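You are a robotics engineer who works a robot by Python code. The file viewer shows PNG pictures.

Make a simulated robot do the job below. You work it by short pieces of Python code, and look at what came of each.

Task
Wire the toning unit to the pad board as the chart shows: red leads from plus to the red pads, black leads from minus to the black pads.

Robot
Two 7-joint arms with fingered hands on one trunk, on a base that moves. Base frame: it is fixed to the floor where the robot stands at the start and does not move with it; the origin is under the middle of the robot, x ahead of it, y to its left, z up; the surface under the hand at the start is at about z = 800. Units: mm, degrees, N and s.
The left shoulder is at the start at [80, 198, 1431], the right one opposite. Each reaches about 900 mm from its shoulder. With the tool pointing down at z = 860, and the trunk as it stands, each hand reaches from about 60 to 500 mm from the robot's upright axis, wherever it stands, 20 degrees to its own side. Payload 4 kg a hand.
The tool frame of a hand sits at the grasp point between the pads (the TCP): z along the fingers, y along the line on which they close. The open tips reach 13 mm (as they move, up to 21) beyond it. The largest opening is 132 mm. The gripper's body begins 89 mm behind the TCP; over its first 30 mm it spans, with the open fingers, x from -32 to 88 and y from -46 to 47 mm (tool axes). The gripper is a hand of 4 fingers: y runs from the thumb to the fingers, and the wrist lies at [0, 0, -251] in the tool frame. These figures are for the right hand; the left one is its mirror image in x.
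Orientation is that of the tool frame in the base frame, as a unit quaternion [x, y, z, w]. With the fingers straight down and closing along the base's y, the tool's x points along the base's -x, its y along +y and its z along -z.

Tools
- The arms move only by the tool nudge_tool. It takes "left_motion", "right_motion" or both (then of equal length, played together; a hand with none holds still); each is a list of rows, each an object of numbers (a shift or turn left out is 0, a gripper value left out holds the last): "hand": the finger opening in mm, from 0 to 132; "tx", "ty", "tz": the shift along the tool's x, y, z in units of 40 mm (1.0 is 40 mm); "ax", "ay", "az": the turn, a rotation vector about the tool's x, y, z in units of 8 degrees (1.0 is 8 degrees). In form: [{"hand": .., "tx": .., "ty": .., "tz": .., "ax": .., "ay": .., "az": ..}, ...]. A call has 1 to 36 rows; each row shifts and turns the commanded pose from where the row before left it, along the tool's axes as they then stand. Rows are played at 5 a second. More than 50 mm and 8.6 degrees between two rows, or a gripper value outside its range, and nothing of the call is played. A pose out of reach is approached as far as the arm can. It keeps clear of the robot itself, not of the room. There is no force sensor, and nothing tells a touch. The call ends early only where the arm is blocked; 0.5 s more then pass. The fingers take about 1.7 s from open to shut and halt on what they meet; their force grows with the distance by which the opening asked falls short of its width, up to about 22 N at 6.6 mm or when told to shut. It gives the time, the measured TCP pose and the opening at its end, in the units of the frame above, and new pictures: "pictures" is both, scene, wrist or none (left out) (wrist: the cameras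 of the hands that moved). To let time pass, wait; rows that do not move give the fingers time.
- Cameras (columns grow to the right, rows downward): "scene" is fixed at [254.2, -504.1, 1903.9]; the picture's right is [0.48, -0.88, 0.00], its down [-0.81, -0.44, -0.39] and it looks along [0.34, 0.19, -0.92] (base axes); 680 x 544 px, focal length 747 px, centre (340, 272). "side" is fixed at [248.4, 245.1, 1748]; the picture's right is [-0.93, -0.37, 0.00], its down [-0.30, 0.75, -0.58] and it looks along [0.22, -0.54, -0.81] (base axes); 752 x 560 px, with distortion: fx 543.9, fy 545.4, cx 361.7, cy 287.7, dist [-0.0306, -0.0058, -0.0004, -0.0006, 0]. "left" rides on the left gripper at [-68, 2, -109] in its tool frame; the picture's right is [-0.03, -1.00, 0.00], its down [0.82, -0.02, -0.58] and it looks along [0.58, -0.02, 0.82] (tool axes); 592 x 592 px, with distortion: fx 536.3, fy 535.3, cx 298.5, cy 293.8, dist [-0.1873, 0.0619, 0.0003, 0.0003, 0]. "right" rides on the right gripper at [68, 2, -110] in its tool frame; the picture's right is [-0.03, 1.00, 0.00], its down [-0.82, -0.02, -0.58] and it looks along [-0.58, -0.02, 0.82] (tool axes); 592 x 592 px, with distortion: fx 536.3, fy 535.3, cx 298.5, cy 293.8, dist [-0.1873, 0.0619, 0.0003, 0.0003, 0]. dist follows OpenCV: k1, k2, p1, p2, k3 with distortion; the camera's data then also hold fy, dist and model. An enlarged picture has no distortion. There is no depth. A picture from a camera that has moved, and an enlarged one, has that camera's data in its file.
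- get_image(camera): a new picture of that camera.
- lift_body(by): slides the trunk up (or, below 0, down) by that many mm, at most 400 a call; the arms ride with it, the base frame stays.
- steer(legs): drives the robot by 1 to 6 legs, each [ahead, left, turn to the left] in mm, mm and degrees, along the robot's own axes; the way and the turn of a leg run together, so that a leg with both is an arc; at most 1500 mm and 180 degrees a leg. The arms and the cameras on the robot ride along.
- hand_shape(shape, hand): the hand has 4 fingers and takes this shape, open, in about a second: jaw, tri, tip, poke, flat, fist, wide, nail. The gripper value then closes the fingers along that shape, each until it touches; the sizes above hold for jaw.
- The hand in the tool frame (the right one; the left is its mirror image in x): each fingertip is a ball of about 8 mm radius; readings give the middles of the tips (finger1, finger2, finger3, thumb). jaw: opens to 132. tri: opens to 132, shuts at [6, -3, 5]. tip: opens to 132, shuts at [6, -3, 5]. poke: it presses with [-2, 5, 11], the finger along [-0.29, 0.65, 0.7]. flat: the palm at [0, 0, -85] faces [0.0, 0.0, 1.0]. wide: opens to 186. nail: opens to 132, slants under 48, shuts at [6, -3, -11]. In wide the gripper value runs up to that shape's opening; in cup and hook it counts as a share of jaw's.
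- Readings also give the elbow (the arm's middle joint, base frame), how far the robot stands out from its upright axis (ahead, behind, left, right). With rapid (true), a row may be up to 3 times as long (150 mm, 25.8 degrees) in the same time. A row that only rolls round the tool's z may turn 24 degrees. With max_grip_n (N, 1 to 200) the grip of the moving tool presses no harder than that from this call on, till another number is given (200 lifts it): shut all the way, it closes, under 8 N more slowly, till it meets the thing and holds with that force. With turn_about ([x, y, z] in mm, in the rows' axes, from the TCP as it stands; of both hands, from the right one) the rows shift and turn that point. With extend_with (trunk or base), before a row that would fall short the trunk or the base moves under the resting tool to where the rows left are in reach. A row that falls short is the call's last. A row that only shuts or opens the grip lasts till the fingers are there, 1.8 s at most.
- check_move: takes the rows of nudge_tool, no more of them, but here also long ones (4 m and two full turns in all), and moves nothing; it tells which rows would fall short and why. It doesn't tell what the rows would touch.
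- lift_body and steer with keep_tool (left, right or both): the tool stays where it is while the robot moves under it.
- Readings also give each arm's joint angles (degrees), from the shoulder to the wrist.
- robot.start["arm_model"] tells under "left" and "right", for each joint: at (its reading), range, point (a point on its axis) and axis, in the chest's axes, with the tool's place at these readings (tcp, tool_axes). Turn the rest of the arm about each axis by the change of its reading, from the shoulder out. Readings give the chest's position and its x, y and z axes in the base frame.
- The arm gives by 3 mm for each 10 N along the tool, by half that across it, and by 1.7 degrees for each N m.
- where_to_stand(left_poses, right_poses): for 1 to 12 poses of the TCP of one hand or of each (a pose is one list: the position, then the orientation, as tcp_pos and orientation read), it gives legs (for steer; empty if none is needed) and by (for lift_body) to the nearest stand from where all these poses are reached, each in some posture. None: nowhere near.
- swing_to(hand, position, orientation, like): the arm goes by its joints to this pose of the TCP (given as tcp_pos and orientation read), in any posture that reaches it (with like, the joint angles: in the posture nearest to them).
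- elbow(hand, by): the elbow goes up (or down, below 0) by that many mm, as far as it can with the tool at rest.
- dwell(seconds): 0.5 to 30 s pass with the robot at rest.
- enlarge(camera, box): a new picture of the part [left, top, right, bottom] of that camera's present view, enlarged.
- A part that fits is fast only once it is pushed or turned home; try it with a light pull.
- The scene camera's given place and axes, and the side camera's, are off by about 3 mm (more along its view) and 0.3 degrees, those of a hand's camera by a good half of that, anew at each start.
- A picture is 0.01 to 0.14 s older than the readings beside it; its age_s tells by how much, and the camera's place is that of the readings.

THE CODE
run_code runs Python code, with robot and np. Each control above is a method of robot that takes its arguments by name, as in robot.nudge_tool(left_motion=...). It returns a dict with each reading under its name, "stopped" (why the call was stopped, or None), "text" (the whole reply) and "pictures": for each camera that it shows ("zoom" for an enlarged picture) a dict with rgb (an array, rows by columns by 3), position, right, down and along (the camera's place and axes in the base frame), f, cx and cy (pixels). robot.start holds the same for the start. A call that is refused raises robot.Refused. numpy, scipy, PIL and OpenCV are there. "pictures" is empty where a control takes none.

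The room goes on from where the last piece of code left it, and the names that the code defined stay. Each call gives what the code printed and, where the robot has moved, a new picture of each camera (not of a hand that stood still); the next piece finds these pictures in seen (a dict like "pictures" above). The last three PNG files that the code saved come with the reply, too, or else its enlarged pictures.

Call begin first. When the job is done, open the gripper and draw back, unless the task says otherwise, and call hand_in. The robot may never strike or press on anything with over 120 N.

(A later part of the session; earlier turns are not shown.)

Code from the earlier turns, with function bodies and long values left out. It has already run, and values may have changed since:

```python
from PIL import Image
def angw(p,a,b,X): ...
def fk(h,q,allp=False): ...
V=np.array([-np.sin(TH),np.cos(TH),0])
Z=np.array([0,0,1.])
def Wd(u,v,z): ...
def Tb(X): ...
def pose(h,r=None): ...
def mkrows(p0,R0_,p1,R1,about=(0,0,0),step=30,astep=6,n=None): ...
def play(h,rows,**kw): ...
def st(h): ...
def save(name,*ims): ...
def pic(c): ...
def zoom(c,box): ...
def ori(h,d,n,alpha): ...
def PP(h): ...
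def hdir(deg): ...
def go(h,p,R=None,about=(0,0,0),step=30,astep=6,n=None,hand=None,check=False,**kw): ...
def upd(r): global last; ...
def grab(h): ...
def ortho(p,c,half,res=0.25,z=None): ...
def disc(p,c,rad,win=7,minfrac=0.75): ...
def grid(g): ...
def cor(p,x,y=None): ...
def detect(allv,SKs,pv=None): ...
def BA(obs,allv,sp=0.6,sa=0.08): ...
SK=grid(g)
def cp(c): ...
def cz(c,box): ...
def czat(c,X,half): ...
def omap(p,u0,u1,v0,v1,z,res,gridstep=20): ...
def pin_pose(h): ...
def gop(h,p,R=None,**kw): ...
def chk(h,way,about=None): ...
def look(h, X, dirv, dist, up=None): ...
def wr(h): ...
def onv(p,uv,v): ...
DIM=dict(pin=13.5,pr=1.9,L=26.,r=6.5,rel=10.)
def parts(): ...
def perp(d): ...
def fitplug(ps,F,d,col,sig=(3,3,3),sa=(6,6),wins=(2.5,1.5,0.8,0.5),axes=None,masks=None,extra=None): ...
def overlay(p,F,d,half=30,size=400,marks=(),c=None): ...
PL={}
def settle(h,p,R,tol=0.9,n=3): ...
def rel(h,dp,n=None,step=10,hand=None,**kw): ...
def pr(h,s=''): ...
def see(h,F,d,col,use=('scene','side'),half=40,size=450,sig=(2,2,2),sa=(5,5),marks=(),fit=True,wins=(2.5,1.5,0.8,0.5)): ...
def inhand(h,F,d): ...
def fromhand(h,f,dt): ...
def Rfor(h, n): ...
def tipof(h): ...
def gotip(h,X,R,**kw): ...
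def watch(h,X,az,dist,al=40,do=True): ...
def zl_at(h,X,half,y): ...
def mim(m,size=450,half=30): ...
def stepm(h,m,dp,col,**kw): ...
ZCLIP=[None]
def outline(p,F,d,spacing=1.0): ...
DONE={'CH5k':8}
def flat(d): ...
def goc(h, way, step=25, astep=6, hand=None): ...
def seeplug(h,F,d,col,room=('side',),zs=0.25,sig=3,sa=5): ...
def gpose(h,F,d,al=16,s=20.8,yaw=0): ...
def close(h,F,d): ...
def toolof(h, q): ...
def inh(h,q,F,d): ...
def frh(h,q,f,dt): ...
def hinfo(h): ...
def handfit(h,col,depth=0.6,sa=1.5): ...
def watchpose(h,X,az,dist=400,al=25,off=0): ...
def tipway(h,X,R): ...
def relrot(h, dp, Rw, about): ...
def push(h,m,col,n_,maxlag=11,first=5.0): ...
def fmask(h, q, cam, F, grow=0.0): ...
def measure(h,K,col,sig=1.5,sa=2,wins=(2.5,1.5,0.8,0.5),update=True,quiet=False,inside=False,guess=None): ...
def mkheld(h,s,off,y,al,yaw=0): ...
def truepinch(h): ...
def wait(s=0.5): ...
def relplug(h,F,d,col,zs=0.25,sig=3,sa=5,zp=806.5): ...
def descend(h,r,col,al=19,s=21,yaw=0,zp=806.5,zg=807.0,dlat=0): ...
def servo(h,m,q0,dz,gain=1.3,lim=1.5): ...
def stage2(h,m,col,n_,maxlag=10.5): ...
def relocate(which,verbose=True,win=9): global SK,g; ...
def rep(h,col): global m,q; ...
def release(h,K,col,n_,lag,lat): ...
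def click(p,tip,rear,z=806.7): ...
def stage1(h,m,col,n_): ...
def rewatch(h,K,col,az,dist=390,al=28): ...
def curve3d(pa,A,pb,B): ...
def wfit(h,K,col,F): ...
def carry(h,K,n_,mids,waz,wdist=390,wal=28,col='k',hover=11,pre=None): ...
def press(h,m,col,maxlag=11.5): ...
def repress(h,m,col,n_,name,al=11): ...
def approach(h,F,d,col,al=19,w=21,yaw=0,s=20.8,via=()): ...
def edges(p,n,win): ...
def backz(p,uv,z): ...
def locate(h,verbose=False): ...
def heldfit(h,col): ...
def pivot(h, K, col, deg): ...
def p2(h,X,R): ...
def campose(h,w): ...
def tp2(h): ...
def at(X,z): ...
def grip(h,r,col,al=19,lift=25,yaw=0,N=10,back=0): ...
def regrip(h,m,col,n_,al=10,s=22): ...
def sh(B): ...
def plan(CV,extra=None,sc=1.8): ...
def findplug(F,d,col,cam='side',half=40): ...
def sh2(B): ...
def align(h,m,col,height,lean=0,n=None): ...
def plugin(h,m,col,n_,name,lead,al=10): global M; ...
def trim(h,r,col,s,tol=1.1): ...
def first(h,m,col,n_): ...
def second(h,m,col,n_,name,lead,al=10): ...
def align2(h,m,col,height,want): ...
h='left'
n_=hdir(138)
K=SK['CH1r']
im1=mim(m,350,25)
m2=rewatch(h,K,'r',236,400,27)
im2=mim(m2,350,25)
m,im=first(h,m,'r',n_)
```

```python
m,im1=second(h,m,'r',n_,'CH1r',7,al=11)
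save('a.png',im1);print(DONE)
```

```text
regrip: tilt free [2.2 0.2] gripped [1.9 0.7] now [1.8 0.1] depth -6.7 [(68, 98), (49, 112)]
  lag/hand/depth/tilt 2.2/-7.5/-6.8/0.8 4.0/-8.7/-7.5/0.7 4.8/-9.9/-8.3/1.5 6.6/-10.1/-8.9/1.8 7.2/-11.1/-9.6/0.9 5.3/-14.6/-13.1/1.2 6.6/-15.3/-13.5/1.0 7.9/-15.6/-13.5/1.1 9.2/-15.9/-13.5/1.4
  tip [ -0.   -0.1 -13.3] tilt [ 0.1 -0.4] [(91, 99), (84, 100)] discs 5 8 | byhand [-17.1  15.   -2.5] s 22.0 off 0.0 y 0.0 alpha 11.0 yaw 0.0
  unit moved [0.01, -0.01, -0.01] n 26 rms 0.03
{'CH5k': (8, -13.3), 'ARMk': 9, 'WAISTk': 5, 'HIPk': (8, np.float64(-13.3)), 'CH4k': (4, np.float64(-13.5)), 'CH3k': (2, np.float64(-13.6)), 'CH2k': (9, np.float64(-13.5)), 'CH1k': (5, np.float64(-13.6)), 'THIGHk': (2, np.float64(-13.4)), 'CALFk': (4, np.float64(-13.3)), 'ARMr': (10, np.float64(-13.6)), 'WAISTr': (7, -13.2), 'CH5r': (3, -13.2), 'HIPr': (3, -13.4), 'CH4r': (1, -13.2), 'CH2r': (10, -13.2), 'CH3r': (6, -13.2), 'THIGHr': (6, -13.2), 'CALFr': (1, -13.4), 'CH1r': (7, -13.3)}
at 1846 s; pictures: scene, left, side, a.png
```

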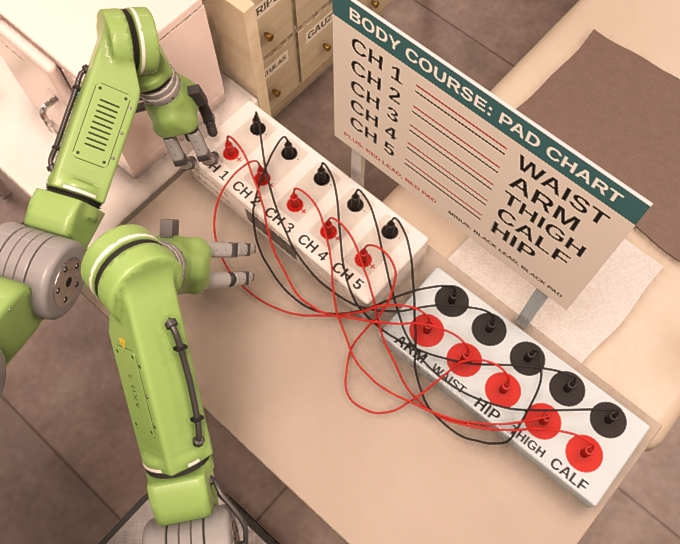

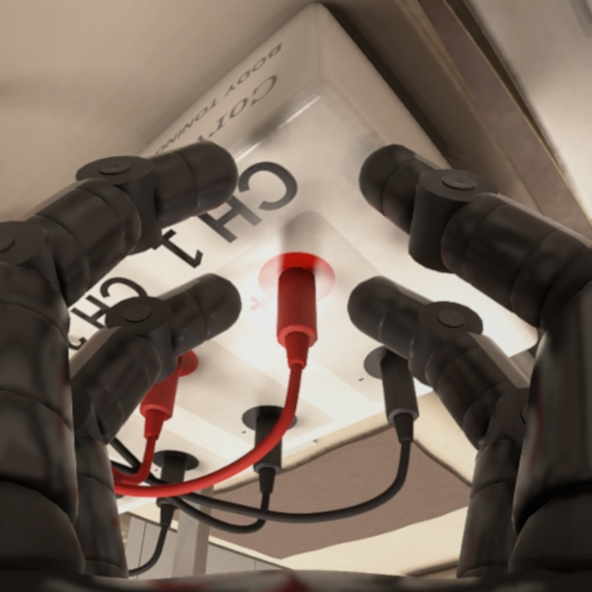

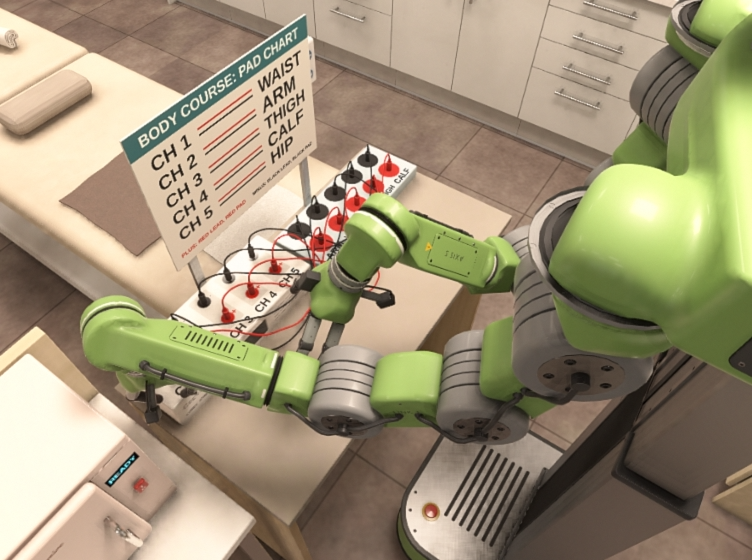

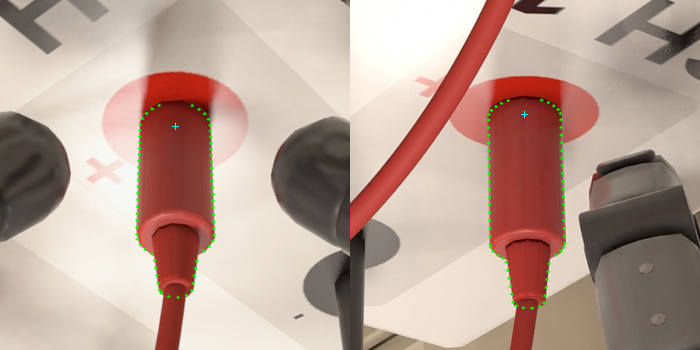

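```python
print(Tb(PP('left')),Tb(PP('right')))
rel(h,50*Z,step=12);rel(h,30*n_+20*Z,step=20);wait()
print(Tb(PP('left')))
print({k:np.round(Tb(v),1) for k,v in SK.items()})
```

```text
[17.6  3.9  5. ] [-17.6  -3.9   5. ]
[17.6  3.9  5. ]
{'CH1r': array([714.7, 119.5, 875.5]), 'CH1k': array([776.8, 119.4, 875.5]), 'CH2r': array([714.6,  49.4, 875.5]), 'CH2k': array([776.7,  49.3, 875.5]), 'CH3r': array([714.4, -20.6, 875.5]), 'CH3k': array([776.5, -20.7, 875.5]), 'CH4r': array([714.3, -90.7, 875.5]), 'CH4k': array([776.4, -90.8, 875.5]), 'CH5r': array([ 714.2, -160.7,  875.5]), 'CH5k': array([ 776.3, -160.8,  875.5]), 'ARMr': array([ 703.6, -297.4,  834.5]), 'ARMk': array([ 765.7, -296.3,  834.5]), 'WAISTr': array([ 704.9, -367.5,  834.5]), 'WAISTk': array([ 767. , -366.4,  834.5]), 'HIPr': array([ 706.2, -437.6,  834.5]), 'HIPk': array([ 768.2, -436.4,  834.5]), 'THIGHr': array([ 707.4, -507.6,  834.5]), 'THIGHk': array([ 769.5, -506.5,  834.5]), 'CALFr': array([ 708.7, -577.7,  834.5]), 'CALFk': array([ 770.7, -576.6,  834.5])}
at 1849 s; pictures: scene, left, side
```

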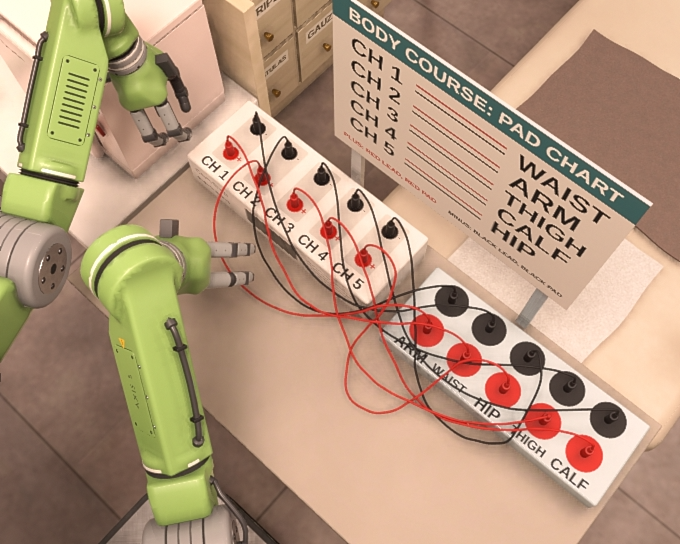

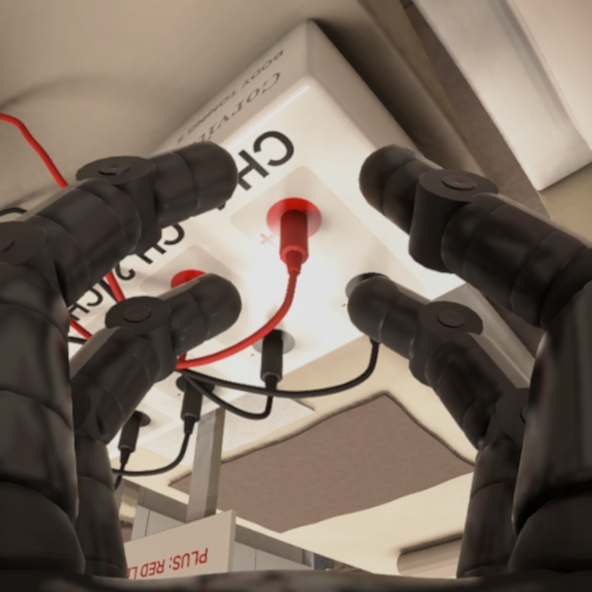

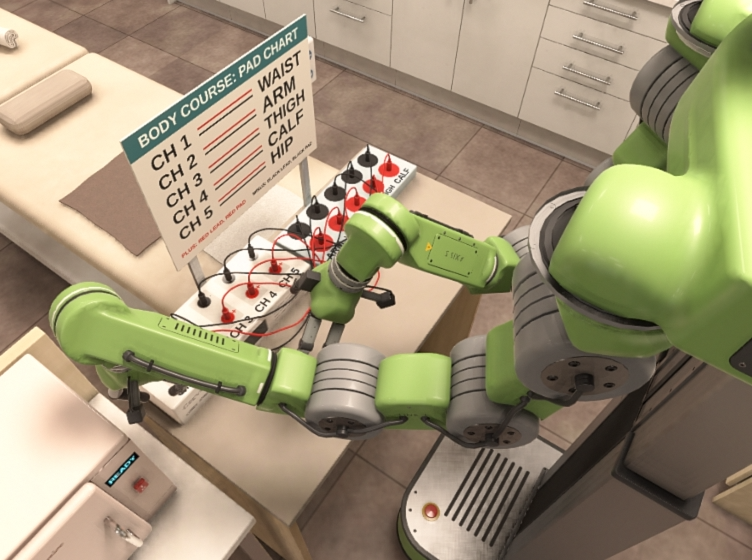

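```python
for hh in ('left','right'):
    p,R=pose(hh);print(hh,Tb(p),Tb(R[:,2]))
print(DIM)
```

```text
left [661.9 166.7 978.9] [ 0.1 -0.1 -1. ]
right [ 517.2  -26.9 1008.5] [ 0.4  0.3 -0.9]
{'pin': 13.3, 'pr': 1.7, 'L': 25.8, 'r': 6.3, 'rel': 10.0}
at 1849 s; pictures: none, as the robot has not moved
```

```python
from PIL import ImageDraw
FINAL={}
def inspect_plugs(hh,names,size=230):
    y,used=locate(hh);tiles=[]
    for n in names:
        Kk=SK[n];ZCLIP[0]=Kk[2];F=Kk+0.3*Z;d=-Z
        p=zl_at(hh,Kk+12*Z,50,y)
        def extra(F1,d1):
            X=F1+d1*((Kk[2]-3-F1[2])/d1[2]);return (X-Kk)[:2]/0.08
        F2,d2,info=fitplug([p],F,d,n[-1],sig=(1,1,2),sa=(0.5,0.5),wins=(2.5,1.5,0.8,0.5),extra=extra)
        e=F2+d2*DIM['pin']-Kk
        print(n,'depth %.1f'%e[2],info,end='; ');FINAL.setdefault(n,[]).append((round(float(e[2]),1),info[0][0]))
        t=overlay(p,Kk+0.0*Z,-Z,26,size,marks=[],c=Kk+14*Z)[::-1,::-1]
        I=Image.fromarray(np.ascontiguousarray(t));ImageDraw.Draw(I).text((4,4),n,fill=(0,0,255));tiles.append(np.array(I))
    print('| discs',len(used))
    return tiles
def tile(ts,n):
    ts=list(ts)
    while len(ts)%n: ts.append(np.zeros_like(ts[0]))
    return np.vstack([np.hstack(ts[i:i+n]) for i in range(0,len(ts),n)])
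t1=inspect_plugs('right',['CH1r','CH1k','CH2r','CH2k'])
goc('right',[watchpose('right',Wd(745,-55,890),205,400,al=25)],hand=132);wait()
t2=inspect_plugs('right',['CH3r','CH3k','CH4r','CH4k'])
goc('right',[watchpose('right',Wd(745,-160,890),205,400,al=25)],hand=132);wait()
t3=inspect_plugs('right',['CH5r','CH5k','CH4r','CH4k'])
save('a.png',tile(t1+t2+t3,4))
```

```text
CH1r depth -13.3 [(82, 100)]; CH1k depth -13.8 [(67, 104)]; CH2r depth -13.4 [(46, 101)]; CH2k depth -13.7 [(74, 103)]; | discs 8
CH3r depth -13.3 [(87, 102)]; CH3k depth -13.8 [(79, 102)]; CH4r depth -13.2 [(61, 102)]; CH4k depth -13.6 [(67, 102)]; | discs 9
CH5r depth -13.3 [(65, 102)]; CH5k depth -13.5 [(73, 102)]; CH4r depth -13.4 [(76, 101)]; CH4k depth -13.7 [(78, 101)]; | discs 11
at 1853 s; pictures: scene, right, side, a.png
```

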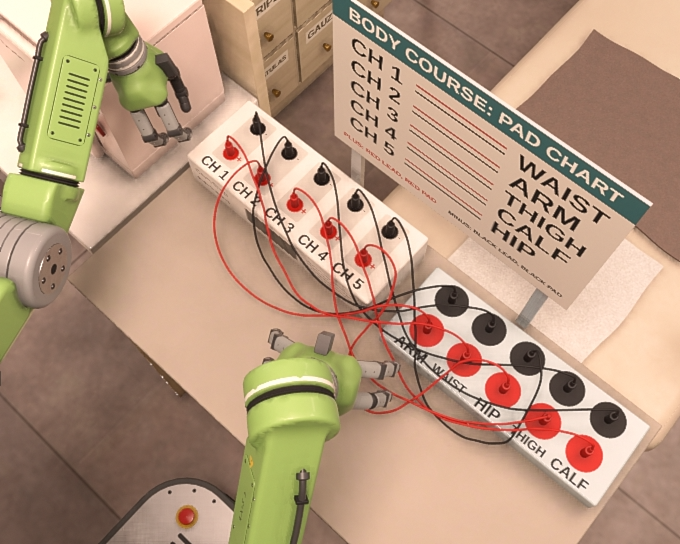

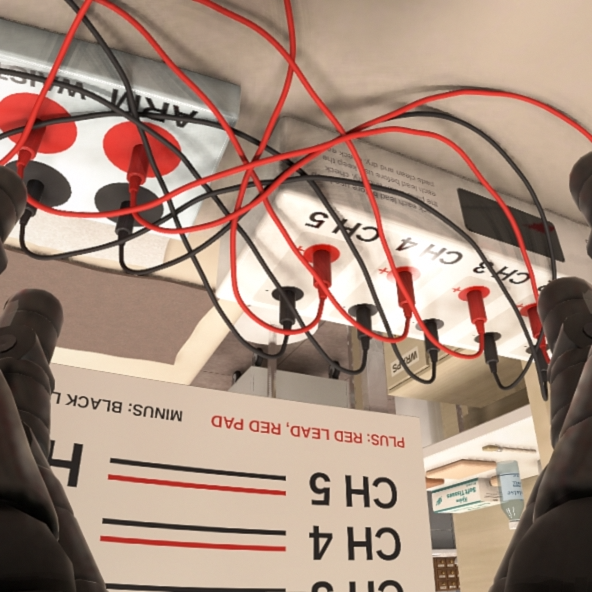

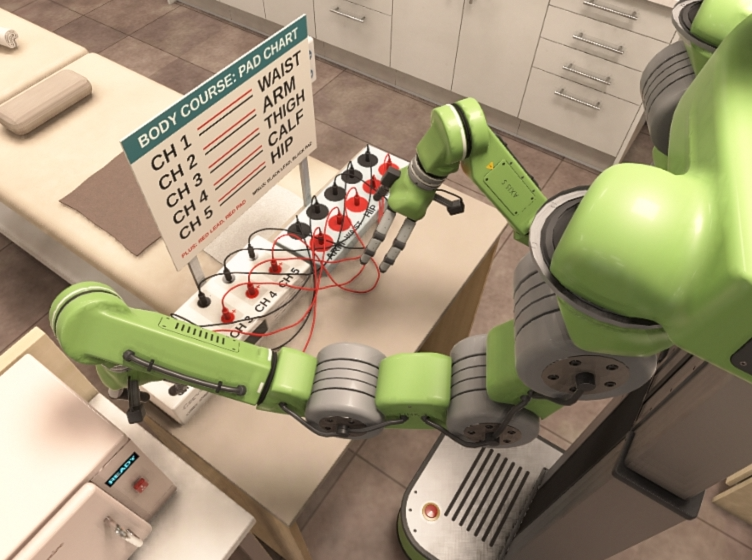

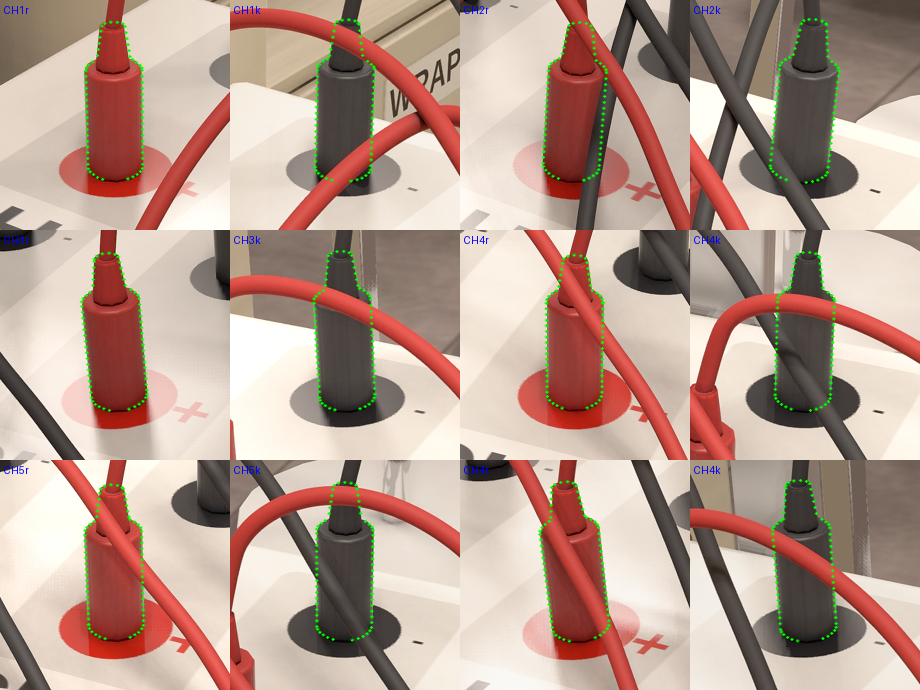

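```python
print(Tb(watchpose('right',Wd(735,-335,860),200,420,al=22)[0]))
goc('right',[watchpose('right',Wd(735,-335,860),200,420,al=22)]);wait()
t1=inspect_plugs('right',['ARMr','ARMk','WAISTr','WAISTk'])
goc('right',[watchpose('right',Wd(737,-460,860),195,420,al=22)]);wait()
t2=inspect_plugs('right',['HIPr','HIPk','THIGHr','THIGHk'])
goc('right',[watchpose('right',Wd(738,-545,860),190,420,al=22)]);wait()
t3=inspect_plugs('right',['CALFr','CALFk','THIGHr','THIGHk'])
save('a.png',tile(t1+t2+t3,4))
```

```text
[ 518.9 -415.5 1013.2]
ARMr depth -13.6 [(78, 102)]; ARMk depth -13.6 [(76, 101)]; WAISTr depth -12.9 [(53, 102)]; WAISTk depth -13.5 [(87, 101)]; | discs 10
HIPr depth -13.8 [(70, 102)]; HIPk depth -13.7 [(84, 102)]; THIGHr depth -13.8 [(62, 102)]; THIGHk depth -13.5 [(90, 101)]; | discs 10
CALFr depth -13.8 [(70, 102)]; CALFk depth -13.4 [(78, 101)]; THIGHr depth -13.8 [(54, 102)]; THIGHk depth -13.4 [(77, 101)]; | discs 8
at 1860 s; pictures: scene, right, side, a.png
```

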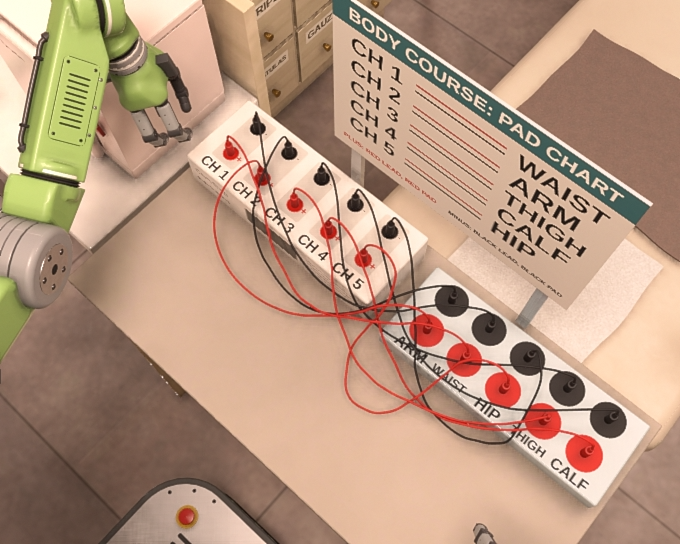

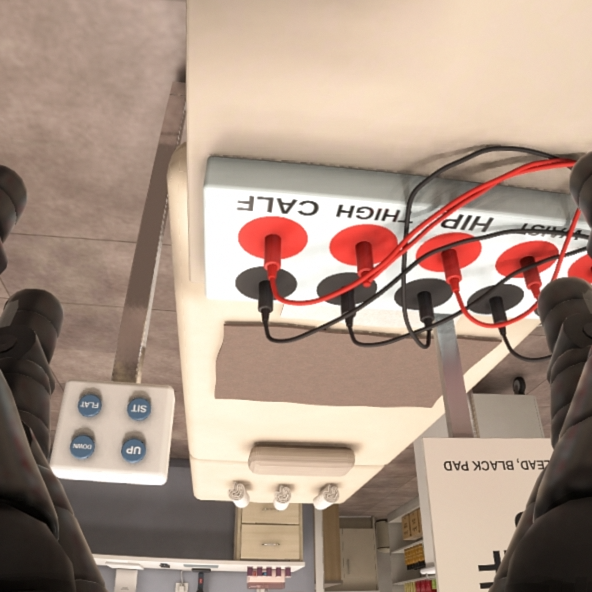

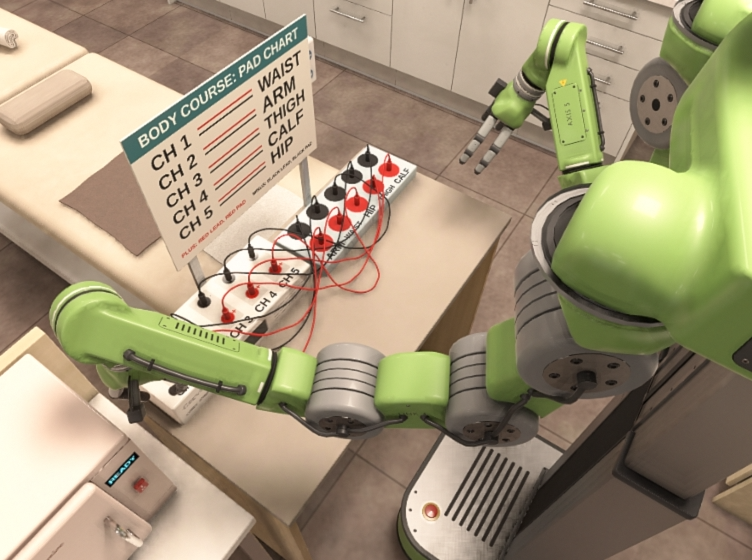

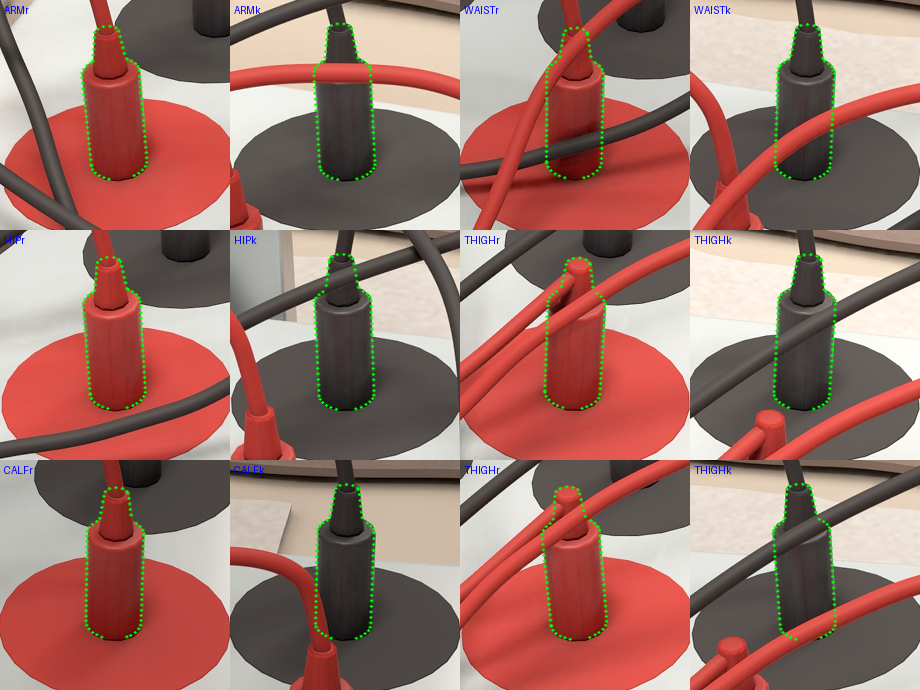

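```python
Kk=SK['THIGHr']
y,used=locate('right')
p1=zl_at('right',Kk+25*Z+20*V,70,y)
p2=czat('scene',Kk+25*Z+20*V,50)
p3=czat('side',Kk+25*Z+20*V,40)
save('a.png',np.ascontiguousarray(p1['rgb'][::-1,::-1]));save('b.png',p2);save('c.png',p3)
```

```text
at 1860 s; pictures: a.png, b.png, c.png
```

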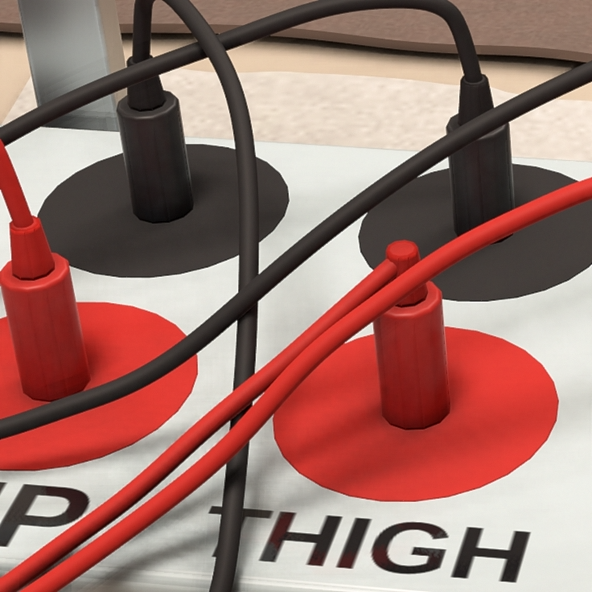

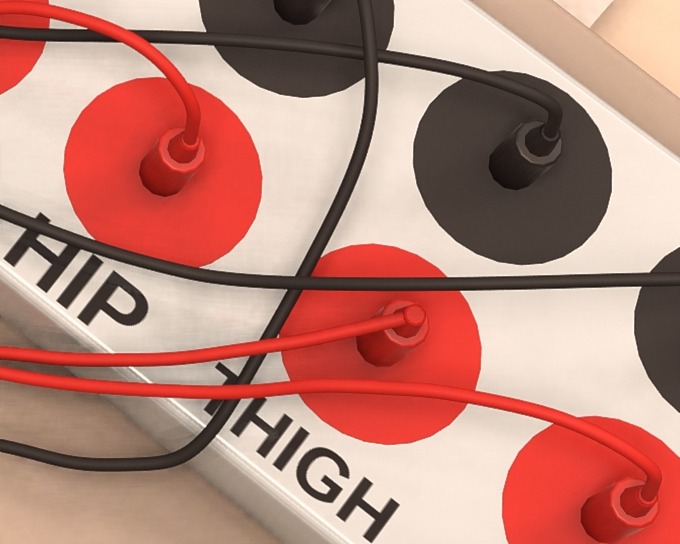

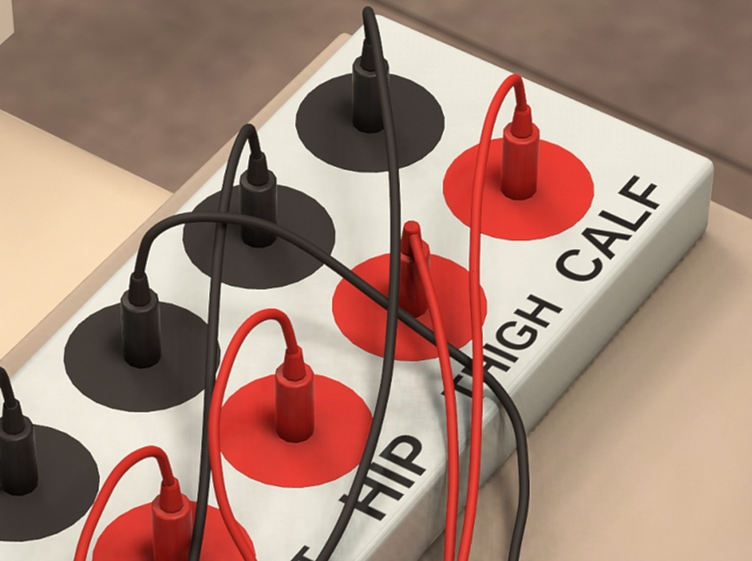

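```python
import os
print(os.getcwd(),sorted(os.listdir('.'))[:60])
def isimg(v): return isinstance(v,dict) and 'rgb' in v
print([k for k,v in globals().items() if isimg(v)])
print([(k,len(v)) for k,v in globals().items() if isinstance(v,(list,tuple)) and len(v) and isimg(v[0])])
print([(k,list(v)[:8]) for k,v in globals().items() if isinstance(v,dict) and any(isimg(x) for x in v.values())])
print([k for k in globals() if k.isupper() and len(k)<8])
```

```text
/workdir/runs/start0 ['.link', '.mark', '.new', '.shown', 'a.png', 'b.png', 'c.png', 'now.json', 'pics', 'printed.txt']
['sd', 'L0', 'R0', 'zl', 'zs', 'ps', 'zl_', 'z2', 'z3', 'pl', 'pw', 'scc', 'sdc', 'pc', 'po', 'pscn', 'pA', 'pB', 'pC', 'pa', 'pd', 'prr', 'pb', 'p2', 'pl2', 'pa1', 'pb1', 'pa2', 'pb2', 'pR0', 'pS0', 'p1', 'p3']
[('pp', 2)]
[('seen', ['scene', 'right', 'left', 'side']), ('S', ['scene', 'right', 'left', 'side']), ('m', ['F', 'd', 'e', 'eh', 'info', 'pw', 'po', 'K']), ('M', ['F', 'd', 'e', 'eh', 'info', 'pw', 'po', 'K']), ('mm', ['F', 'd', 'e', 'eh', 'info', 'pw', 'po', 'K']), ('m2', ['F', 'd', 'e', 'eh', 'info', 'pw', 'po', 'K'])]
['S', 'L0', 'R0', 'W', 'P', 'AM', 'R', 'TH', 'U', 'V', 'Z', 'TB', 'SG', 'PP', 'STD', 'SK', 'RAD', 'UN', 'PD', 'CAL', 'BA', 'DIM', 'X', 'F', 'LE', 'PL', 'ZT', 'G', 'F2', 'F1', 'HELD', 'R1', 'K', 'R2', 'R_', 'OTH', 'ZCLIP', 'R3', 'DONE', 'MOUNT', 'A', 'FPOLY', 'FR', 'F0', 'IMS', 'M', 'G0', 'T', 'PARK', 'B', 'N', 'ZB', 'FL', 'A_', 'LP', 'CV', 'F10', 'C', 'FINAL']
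at 1860 s; pictures: none, as the robot has not moved
```

```python
fs=sorted(os.listdir('pics'),key=lambda f:os.path.getmtime('pics/'+f))
print(len(fs),fs[:12],fs[-12:])
import collections,re
print(collections.Counter(re.sub(r'\d+','#',f) for f in fs))
print(PL if len(str(PL))<3000 else type(PL))
```

```text
9256 ['4352_zoom.png', '4768_left.png', '4937_scene.json', '3819_right.png', '738_right.png', '3227_left.json', '2219_left.json', '2458_right.png', '1658_left.png', '3002_zoom.png', '5342_right.json', '1113_right.json'] ['3551_scene.json', '2714_zoom.png', '5024_right.json', '238_right.png', '4849_left.png', '4309_right.png', '2072_left.json', '1345_left.json', '4563_right.json', '1469_left.png', '2135_left.png', '123_zoom.png']
Counter({'#_right.png': 1561, '#_right.json': 1561, '#_left.png': 1489, '#_left.json': 1489, '#_zoom.png': 1232, '#_zoom.json': 1232, '#_scene.json': 174, '#_scene.png': 174, '#_side.json': 172, '#_side.png': 172})
{(1, 'L'): (array([642.7, -70.9, 807. ]), array([0.2, 1. , 0. ])), (2, 'L'): (array([637.9,   7.9, 806.7]), array([ 0.2,  1. , -0. ])), (3, 'L'): (array([594.9, -60.3, 806.7]), array([ 0.2,  1. , -0. ])), (4, 'L'): (array([587.1,  29.2, 806.8]), array([ 0.2,  1. , -0. ])), (5, 'L'): (array([549. , -50.1, 806.7]), array([ 0.2,  1. , -0. ])), (6, 'L'): (array([533.2,  22.7, 806.8]), array([ 0.2,  1. , -0. ])), (7, 'L'): (array([499. , -39.1, 806.9]), array([ 0.2,  1. , -0. ])), (8, 'L'): (array([488.6,  54.7, 807. ]), array([ 0.2,  1. , -0. ])), (9, 'L'): (array([452.1, -28.6, 806.9]), array([ 0.2,  1. , -0. ])), (10, 'L'): (array([447.6,  64.6, 807. ]), array([ 0.2,  1. , -0. ]))}
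at 1860 s; pictures: none, as the robot has not moved
```

```python
sc_=sorted([f for f in fs if f.endswith('_scene.png')],key=lambda f:int(f.split('_')[0]))
print([int(f.split('_')[0]) for f in sc_[-48:]])
ts=[]
for f in sc_[-42:]:
    I=Image.open('pics/'+f).convert('RGB').crop((490,380,600,470)).resize((165,135),Image.LANCZOS)
    ImageDraw.Draw(I).text((3,3),f.split('_')[0],fill=(0,0,255));ts.append(np.array(I))
save('a.png',tile(ts,7))
```

```text
[3947, 3960, 3983, 3997, 4177, 4185, 4188, 4217, 4223, 4238, 4273, 4408, 4419, 4431, 4440, 4451, 4475, 4493, 4683, 4695, 4723, 4743, 4927, 4935, 4937, 4974, 4992, 5156, 5169, 5191, 5213, 5254, 5292, 5430, 5441, 5457, 5472, 5522, 5645, 5672, 5679, 5693, 5725, 5764, 5907, 5911, 5945, 5982]
at 1860 s; pictures: a.png
```

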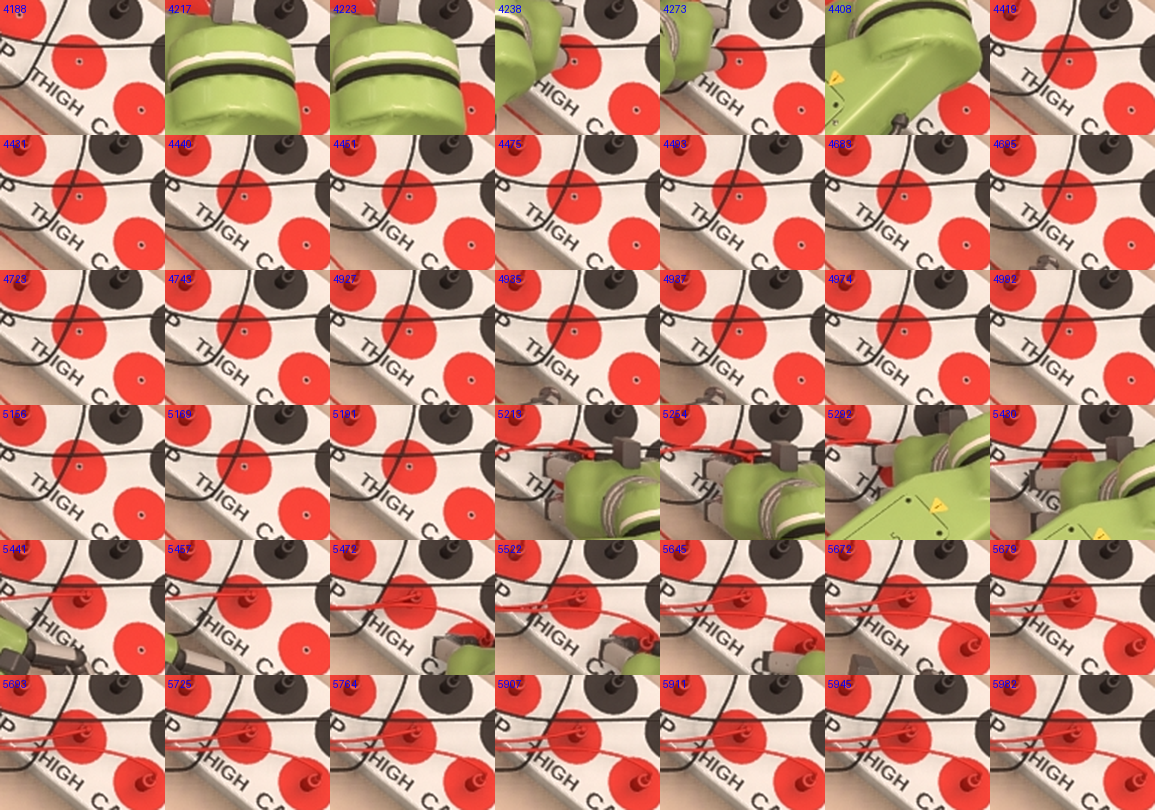

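```python
rr=sorted([f for f in fs if f.endswith('_right.png') and 5150<int(f.split('_')[0])<5445],key=lambda f:int(f.split('_')[0]))
print([int(f.split('_')[0]) for f in rr])
sel=[rr[int(i)] for i in np.linspace(0,len(rr)-1,20)]
ts=[]
for f in sel:
    I=Image.open('pics/'+f).convert('RGB').crop((120,170,480,530)).resize((260,260),Image.LANCZOS)
    ImageDraw.Draw(I).text((3,3),f.split('_')[0],fill=(0,255,255));ts.append(np.array(I))
save('a.png',tile(ts,5))
```

```text
[5156, 5164, 5165, 5169, 5174, 5178, 5183, 5188, 5190, 5191, 5205, 5207, 5213, 5216, 5218, 5224, 5226, 5230, 5231, 5234, 5235, 5238, 5239, 5242, 5243, 5244, 5246, 5254, 5257, 5258, 5261, 5263, 5267, 5268, 5271, 5272, 5275, 5277, 5283, 5285, 5292, 5293, 5295, 5299, 5301, 5305, 5307, 5311, 5312, 5313, 5314, 5315, 5318, 5319, 5320, 5322, 5328, 5329, 5330, 5332, 5338, 5339, 5340, 5342, 5348, 5349, 5350, 5352, 5358, 5359, 5360, 5362, 5368, 5369, 5370, 5372, 5378, 5379, 5380, 5382, 5388, 5389, 5390, 5392, 5398, 5399, 5400, 5402, 5408, 5409, 5410, 5412, 5420, 5422, 5430, 5438, 5440, 5441, 5444]
at 1860 s; pictures: a.png
```

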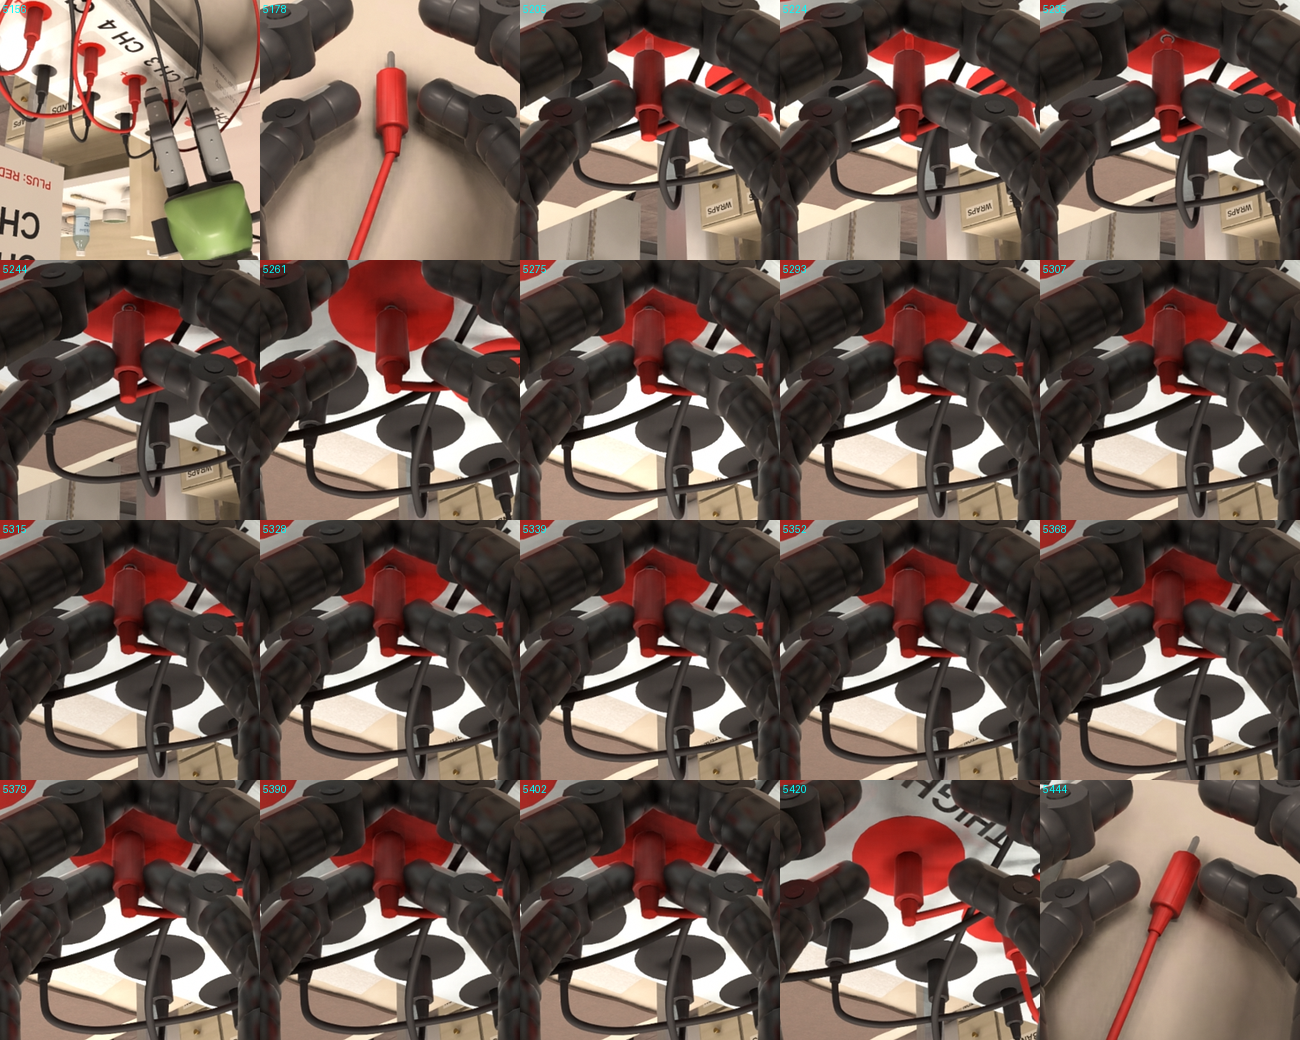

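```python
ids=[int(f.split('_')[0]) for f in sc_];print(ids)
def crop_tiles(idl,box,size,cam='scene'):
    ts=[]
    for i in idl:
        I=Image.open('pics/%d_%s.png'%(i,cam)).convert('RGB').crop(box).resize(size,Image.LANCZOS)
        ImageDraw.Draw(I).text((3,3),str(i),fill=(0,0,255));ts.append(np.array(I))
    return ts
save('a.png',tile(crop_tiles([4419,4451,4695,4743,4927,4935,4937,4992,5169],(180,244,620,544),(440,300)),3))
im0=robot.start['pictures']['scene']['rgb'];save('b.png',im0)
```

```text
[0, 1, 29, 39, 42, 45, 46, 47, 52, 55, 59, 68, 95, 107, 109, 115, 146, 155, 167, 180, 188, 191, 200, 205, 214, 223, 248, 271, 288, 311, 351, 398, 411, 418, 454, 468, 477, 487, 513, 562, 577, 603, 657, 690, 699, 729, 824, 897, 918, 989, 1012, 1024, 1046, 1068, 1084, 1102, 1289, 1312, 1328, 1487, 1495, 1515, 1577, 1646, 1658, 1687, 1703, 1870, 1878, 1879, 1883, 1885, 1905, 1921, 2092, 2203, 2226, 2240, 2447, 2551, 2559, 2560, 2572, 2580, 2592, 2599, 2609, 2620, 2637, 2653, 2703, 2712, 2728, 2730, 2732, 2751, 2772, 2782, 2798, 2816, 2830, 2839, 2863, 2872, 2897, 3077, 3088, 3117, 3293, 3304, 3314, 3337, 3354, 3540, 3551, 3567, 3582, 3596, 3611, 3615, 3623, 3633, 3669, 3683, 3724, 3771, 3947, 3960, 3983, 3997, 4177, 4185, 4188, 4217, 4223, 4238, 4273, 4408, 4419, 4431, 4440, 4451, 4475, 4493, 4683, 4695, 4723, 4743, 4927, 4935, 4937, 4974, 4992, 5156, 5169, 5191, 5213, 5254, 5292, 5430, 5441, 5457, 5472, 5522, 5645, 5672, 5679, 5693, 5725, 5764, 5907, 5911, 5945, 5982]
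at 1860 s; pictures: a.png, b.png
```

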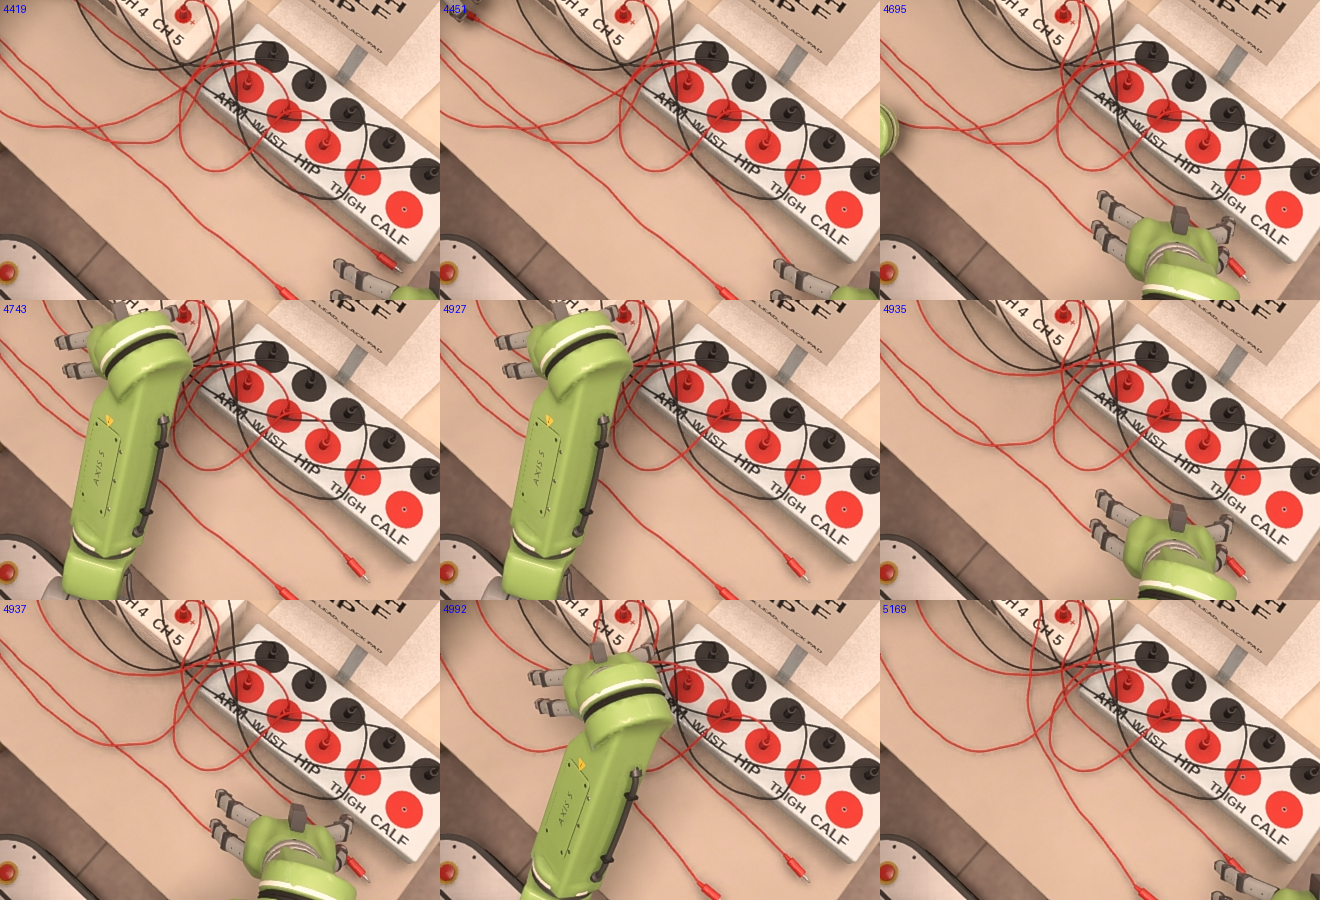

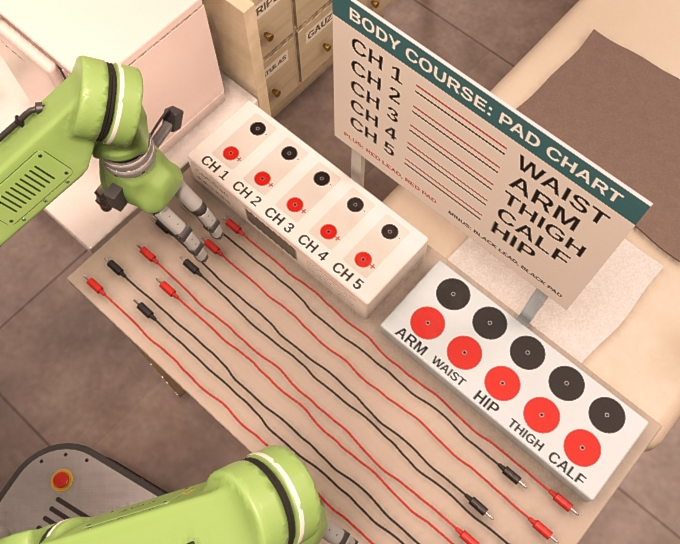

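```python
sid=sorted([int(f.split('_')[0]) for f in fs if f.endswith('_side.png')])
sel=[sid[int(i)] for i in np.linspace(0,len(sid)-22,24)]
save('a.png',tile(crop_tiles(sel,(380,150,520,255),(260,195),'side'),6))
```

```text
Traceback (most recent call last):
  File "code201", line 3, in <module>
    save('a.png',tile(crop_tiles(sel,(380,150,520,255),(260,195),'side'),6))
                      ~~~~~~~~~~^^^^^^^^^^^^^^^^^^^^^^^^^^^^^^^^^^^^^^^^
  File "code200", line 5, in crop_tiles
    I=Image.open('pics/%d_%s.png'%(i,cam)).convert('RGB').crop(box).resize(size,Image.LANCZOS)
      ~~~~~~~~~~^^^^^^^^^^^^^^^^^^^^^^^^^^
FileNotFoundError: [Errno 2] No such file or directory: 'pics/0_side.png'
at 1860 s; pictures: none, as the robot has not moved
```

```python
FN={(int(f.split('_')[0]),f.split('_')[1][:-4]):f for f in fs if f.endswith('.png')}
def crop_tiles(idl,box,size,cam='scene'):
    ts=[]
    for i in idl:
        I=Image.open('pics/'+FN[(i,cam)]).convert('RGB').crop(box).resize(size,Image.LANCZOS)
        ImageDraw.Draw(I).text((3,3),str(i),fill=(0,0,255));ts.append(np.array(I))
    return ts
save('a.png',tile(crop_tiles(sel,(380,150,520,255),(240,180),'side'),6))
```

```text
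at 1860 s; pictures: a.png
```

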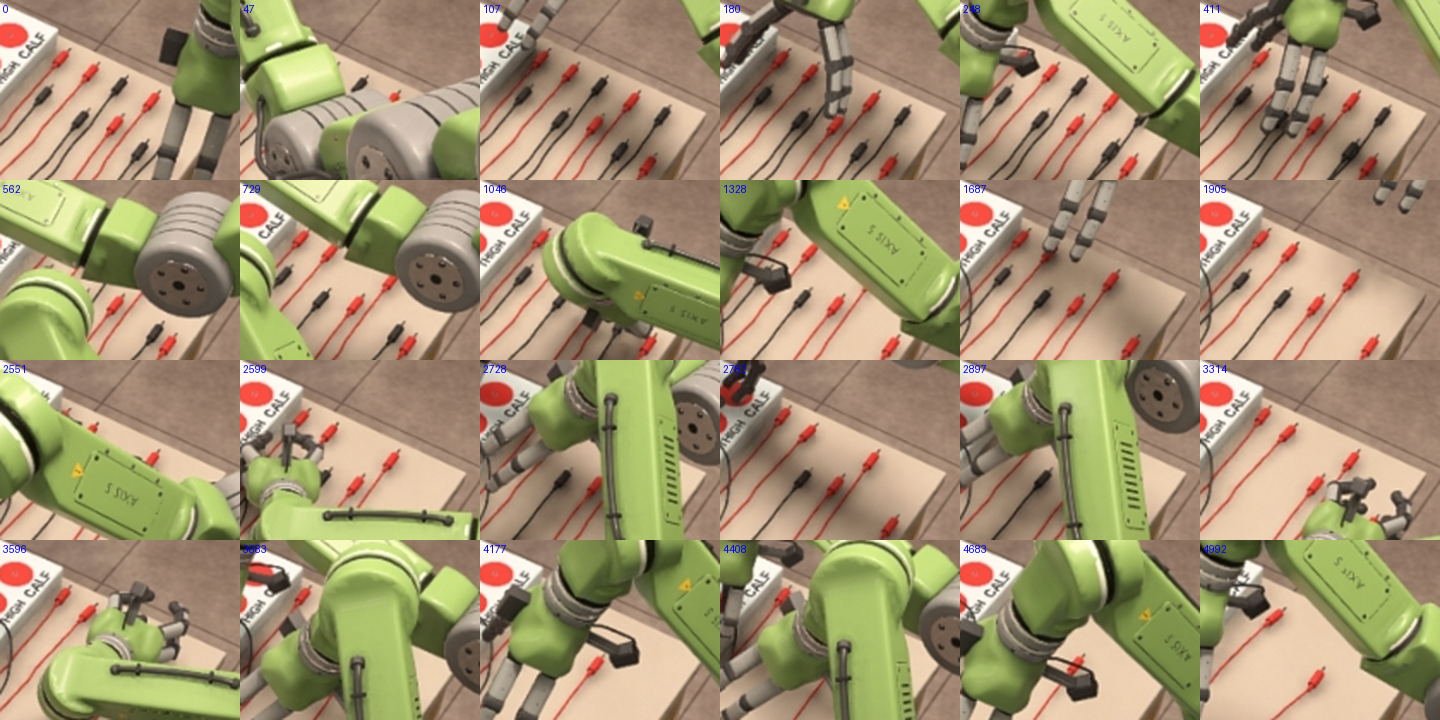

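```python
lst=sorted([k for k in FN if 5160<=k[0]<=5216])
print(lst)
ts=[]
for k in lst:
    if k[1] in('zoom','right') and 5165<=k[0]<=5207:
        I=Image.open('pics/'+FN[k]).convert('RGB').resize((280,280),Image.LANCZOS)
        ImageDraw.Draw(I).text((3,3),str(k),fill=(0,0,255));ts.append(np.array(I))
save('a.png',tile(ts[:25],5))
```

```text
[(5164, 'right'), (5165, 'right'), (5166, 'zoom'), (5167, 'zoom'), (5168, 'zoom'), (5169, 'left'), (5169, 'right'), (5169, 'scene'), (5169, 'side'), (5170, 'zoom'), (5174, 'right'), (5175, 'zoom'), (5178, 'right'), (5179, 'zoom'), (5183, 'right'), (5184, 'zoom'), (5188, 'right'), (5189, 'zoom'), (5190, 'right'), (5191, 'left'), (5191, 'right'), (5191, 'scene'), (5191, 'side'), (5200, 'left'), (5201, 'zoom'), (5205, 'right'), (5206, 'left'), (5207, 'right'), (5208, 'zoom'), (5209, 'left'), (5210, 'zoom'), (5211, 'left'), (5212, 'zoom'), (5213, 'left'), (5213, 'right'), (5213, 'scene'), (5213, 'side'), (5216, 'right')]
at 1860 s; pictures: a.png
```

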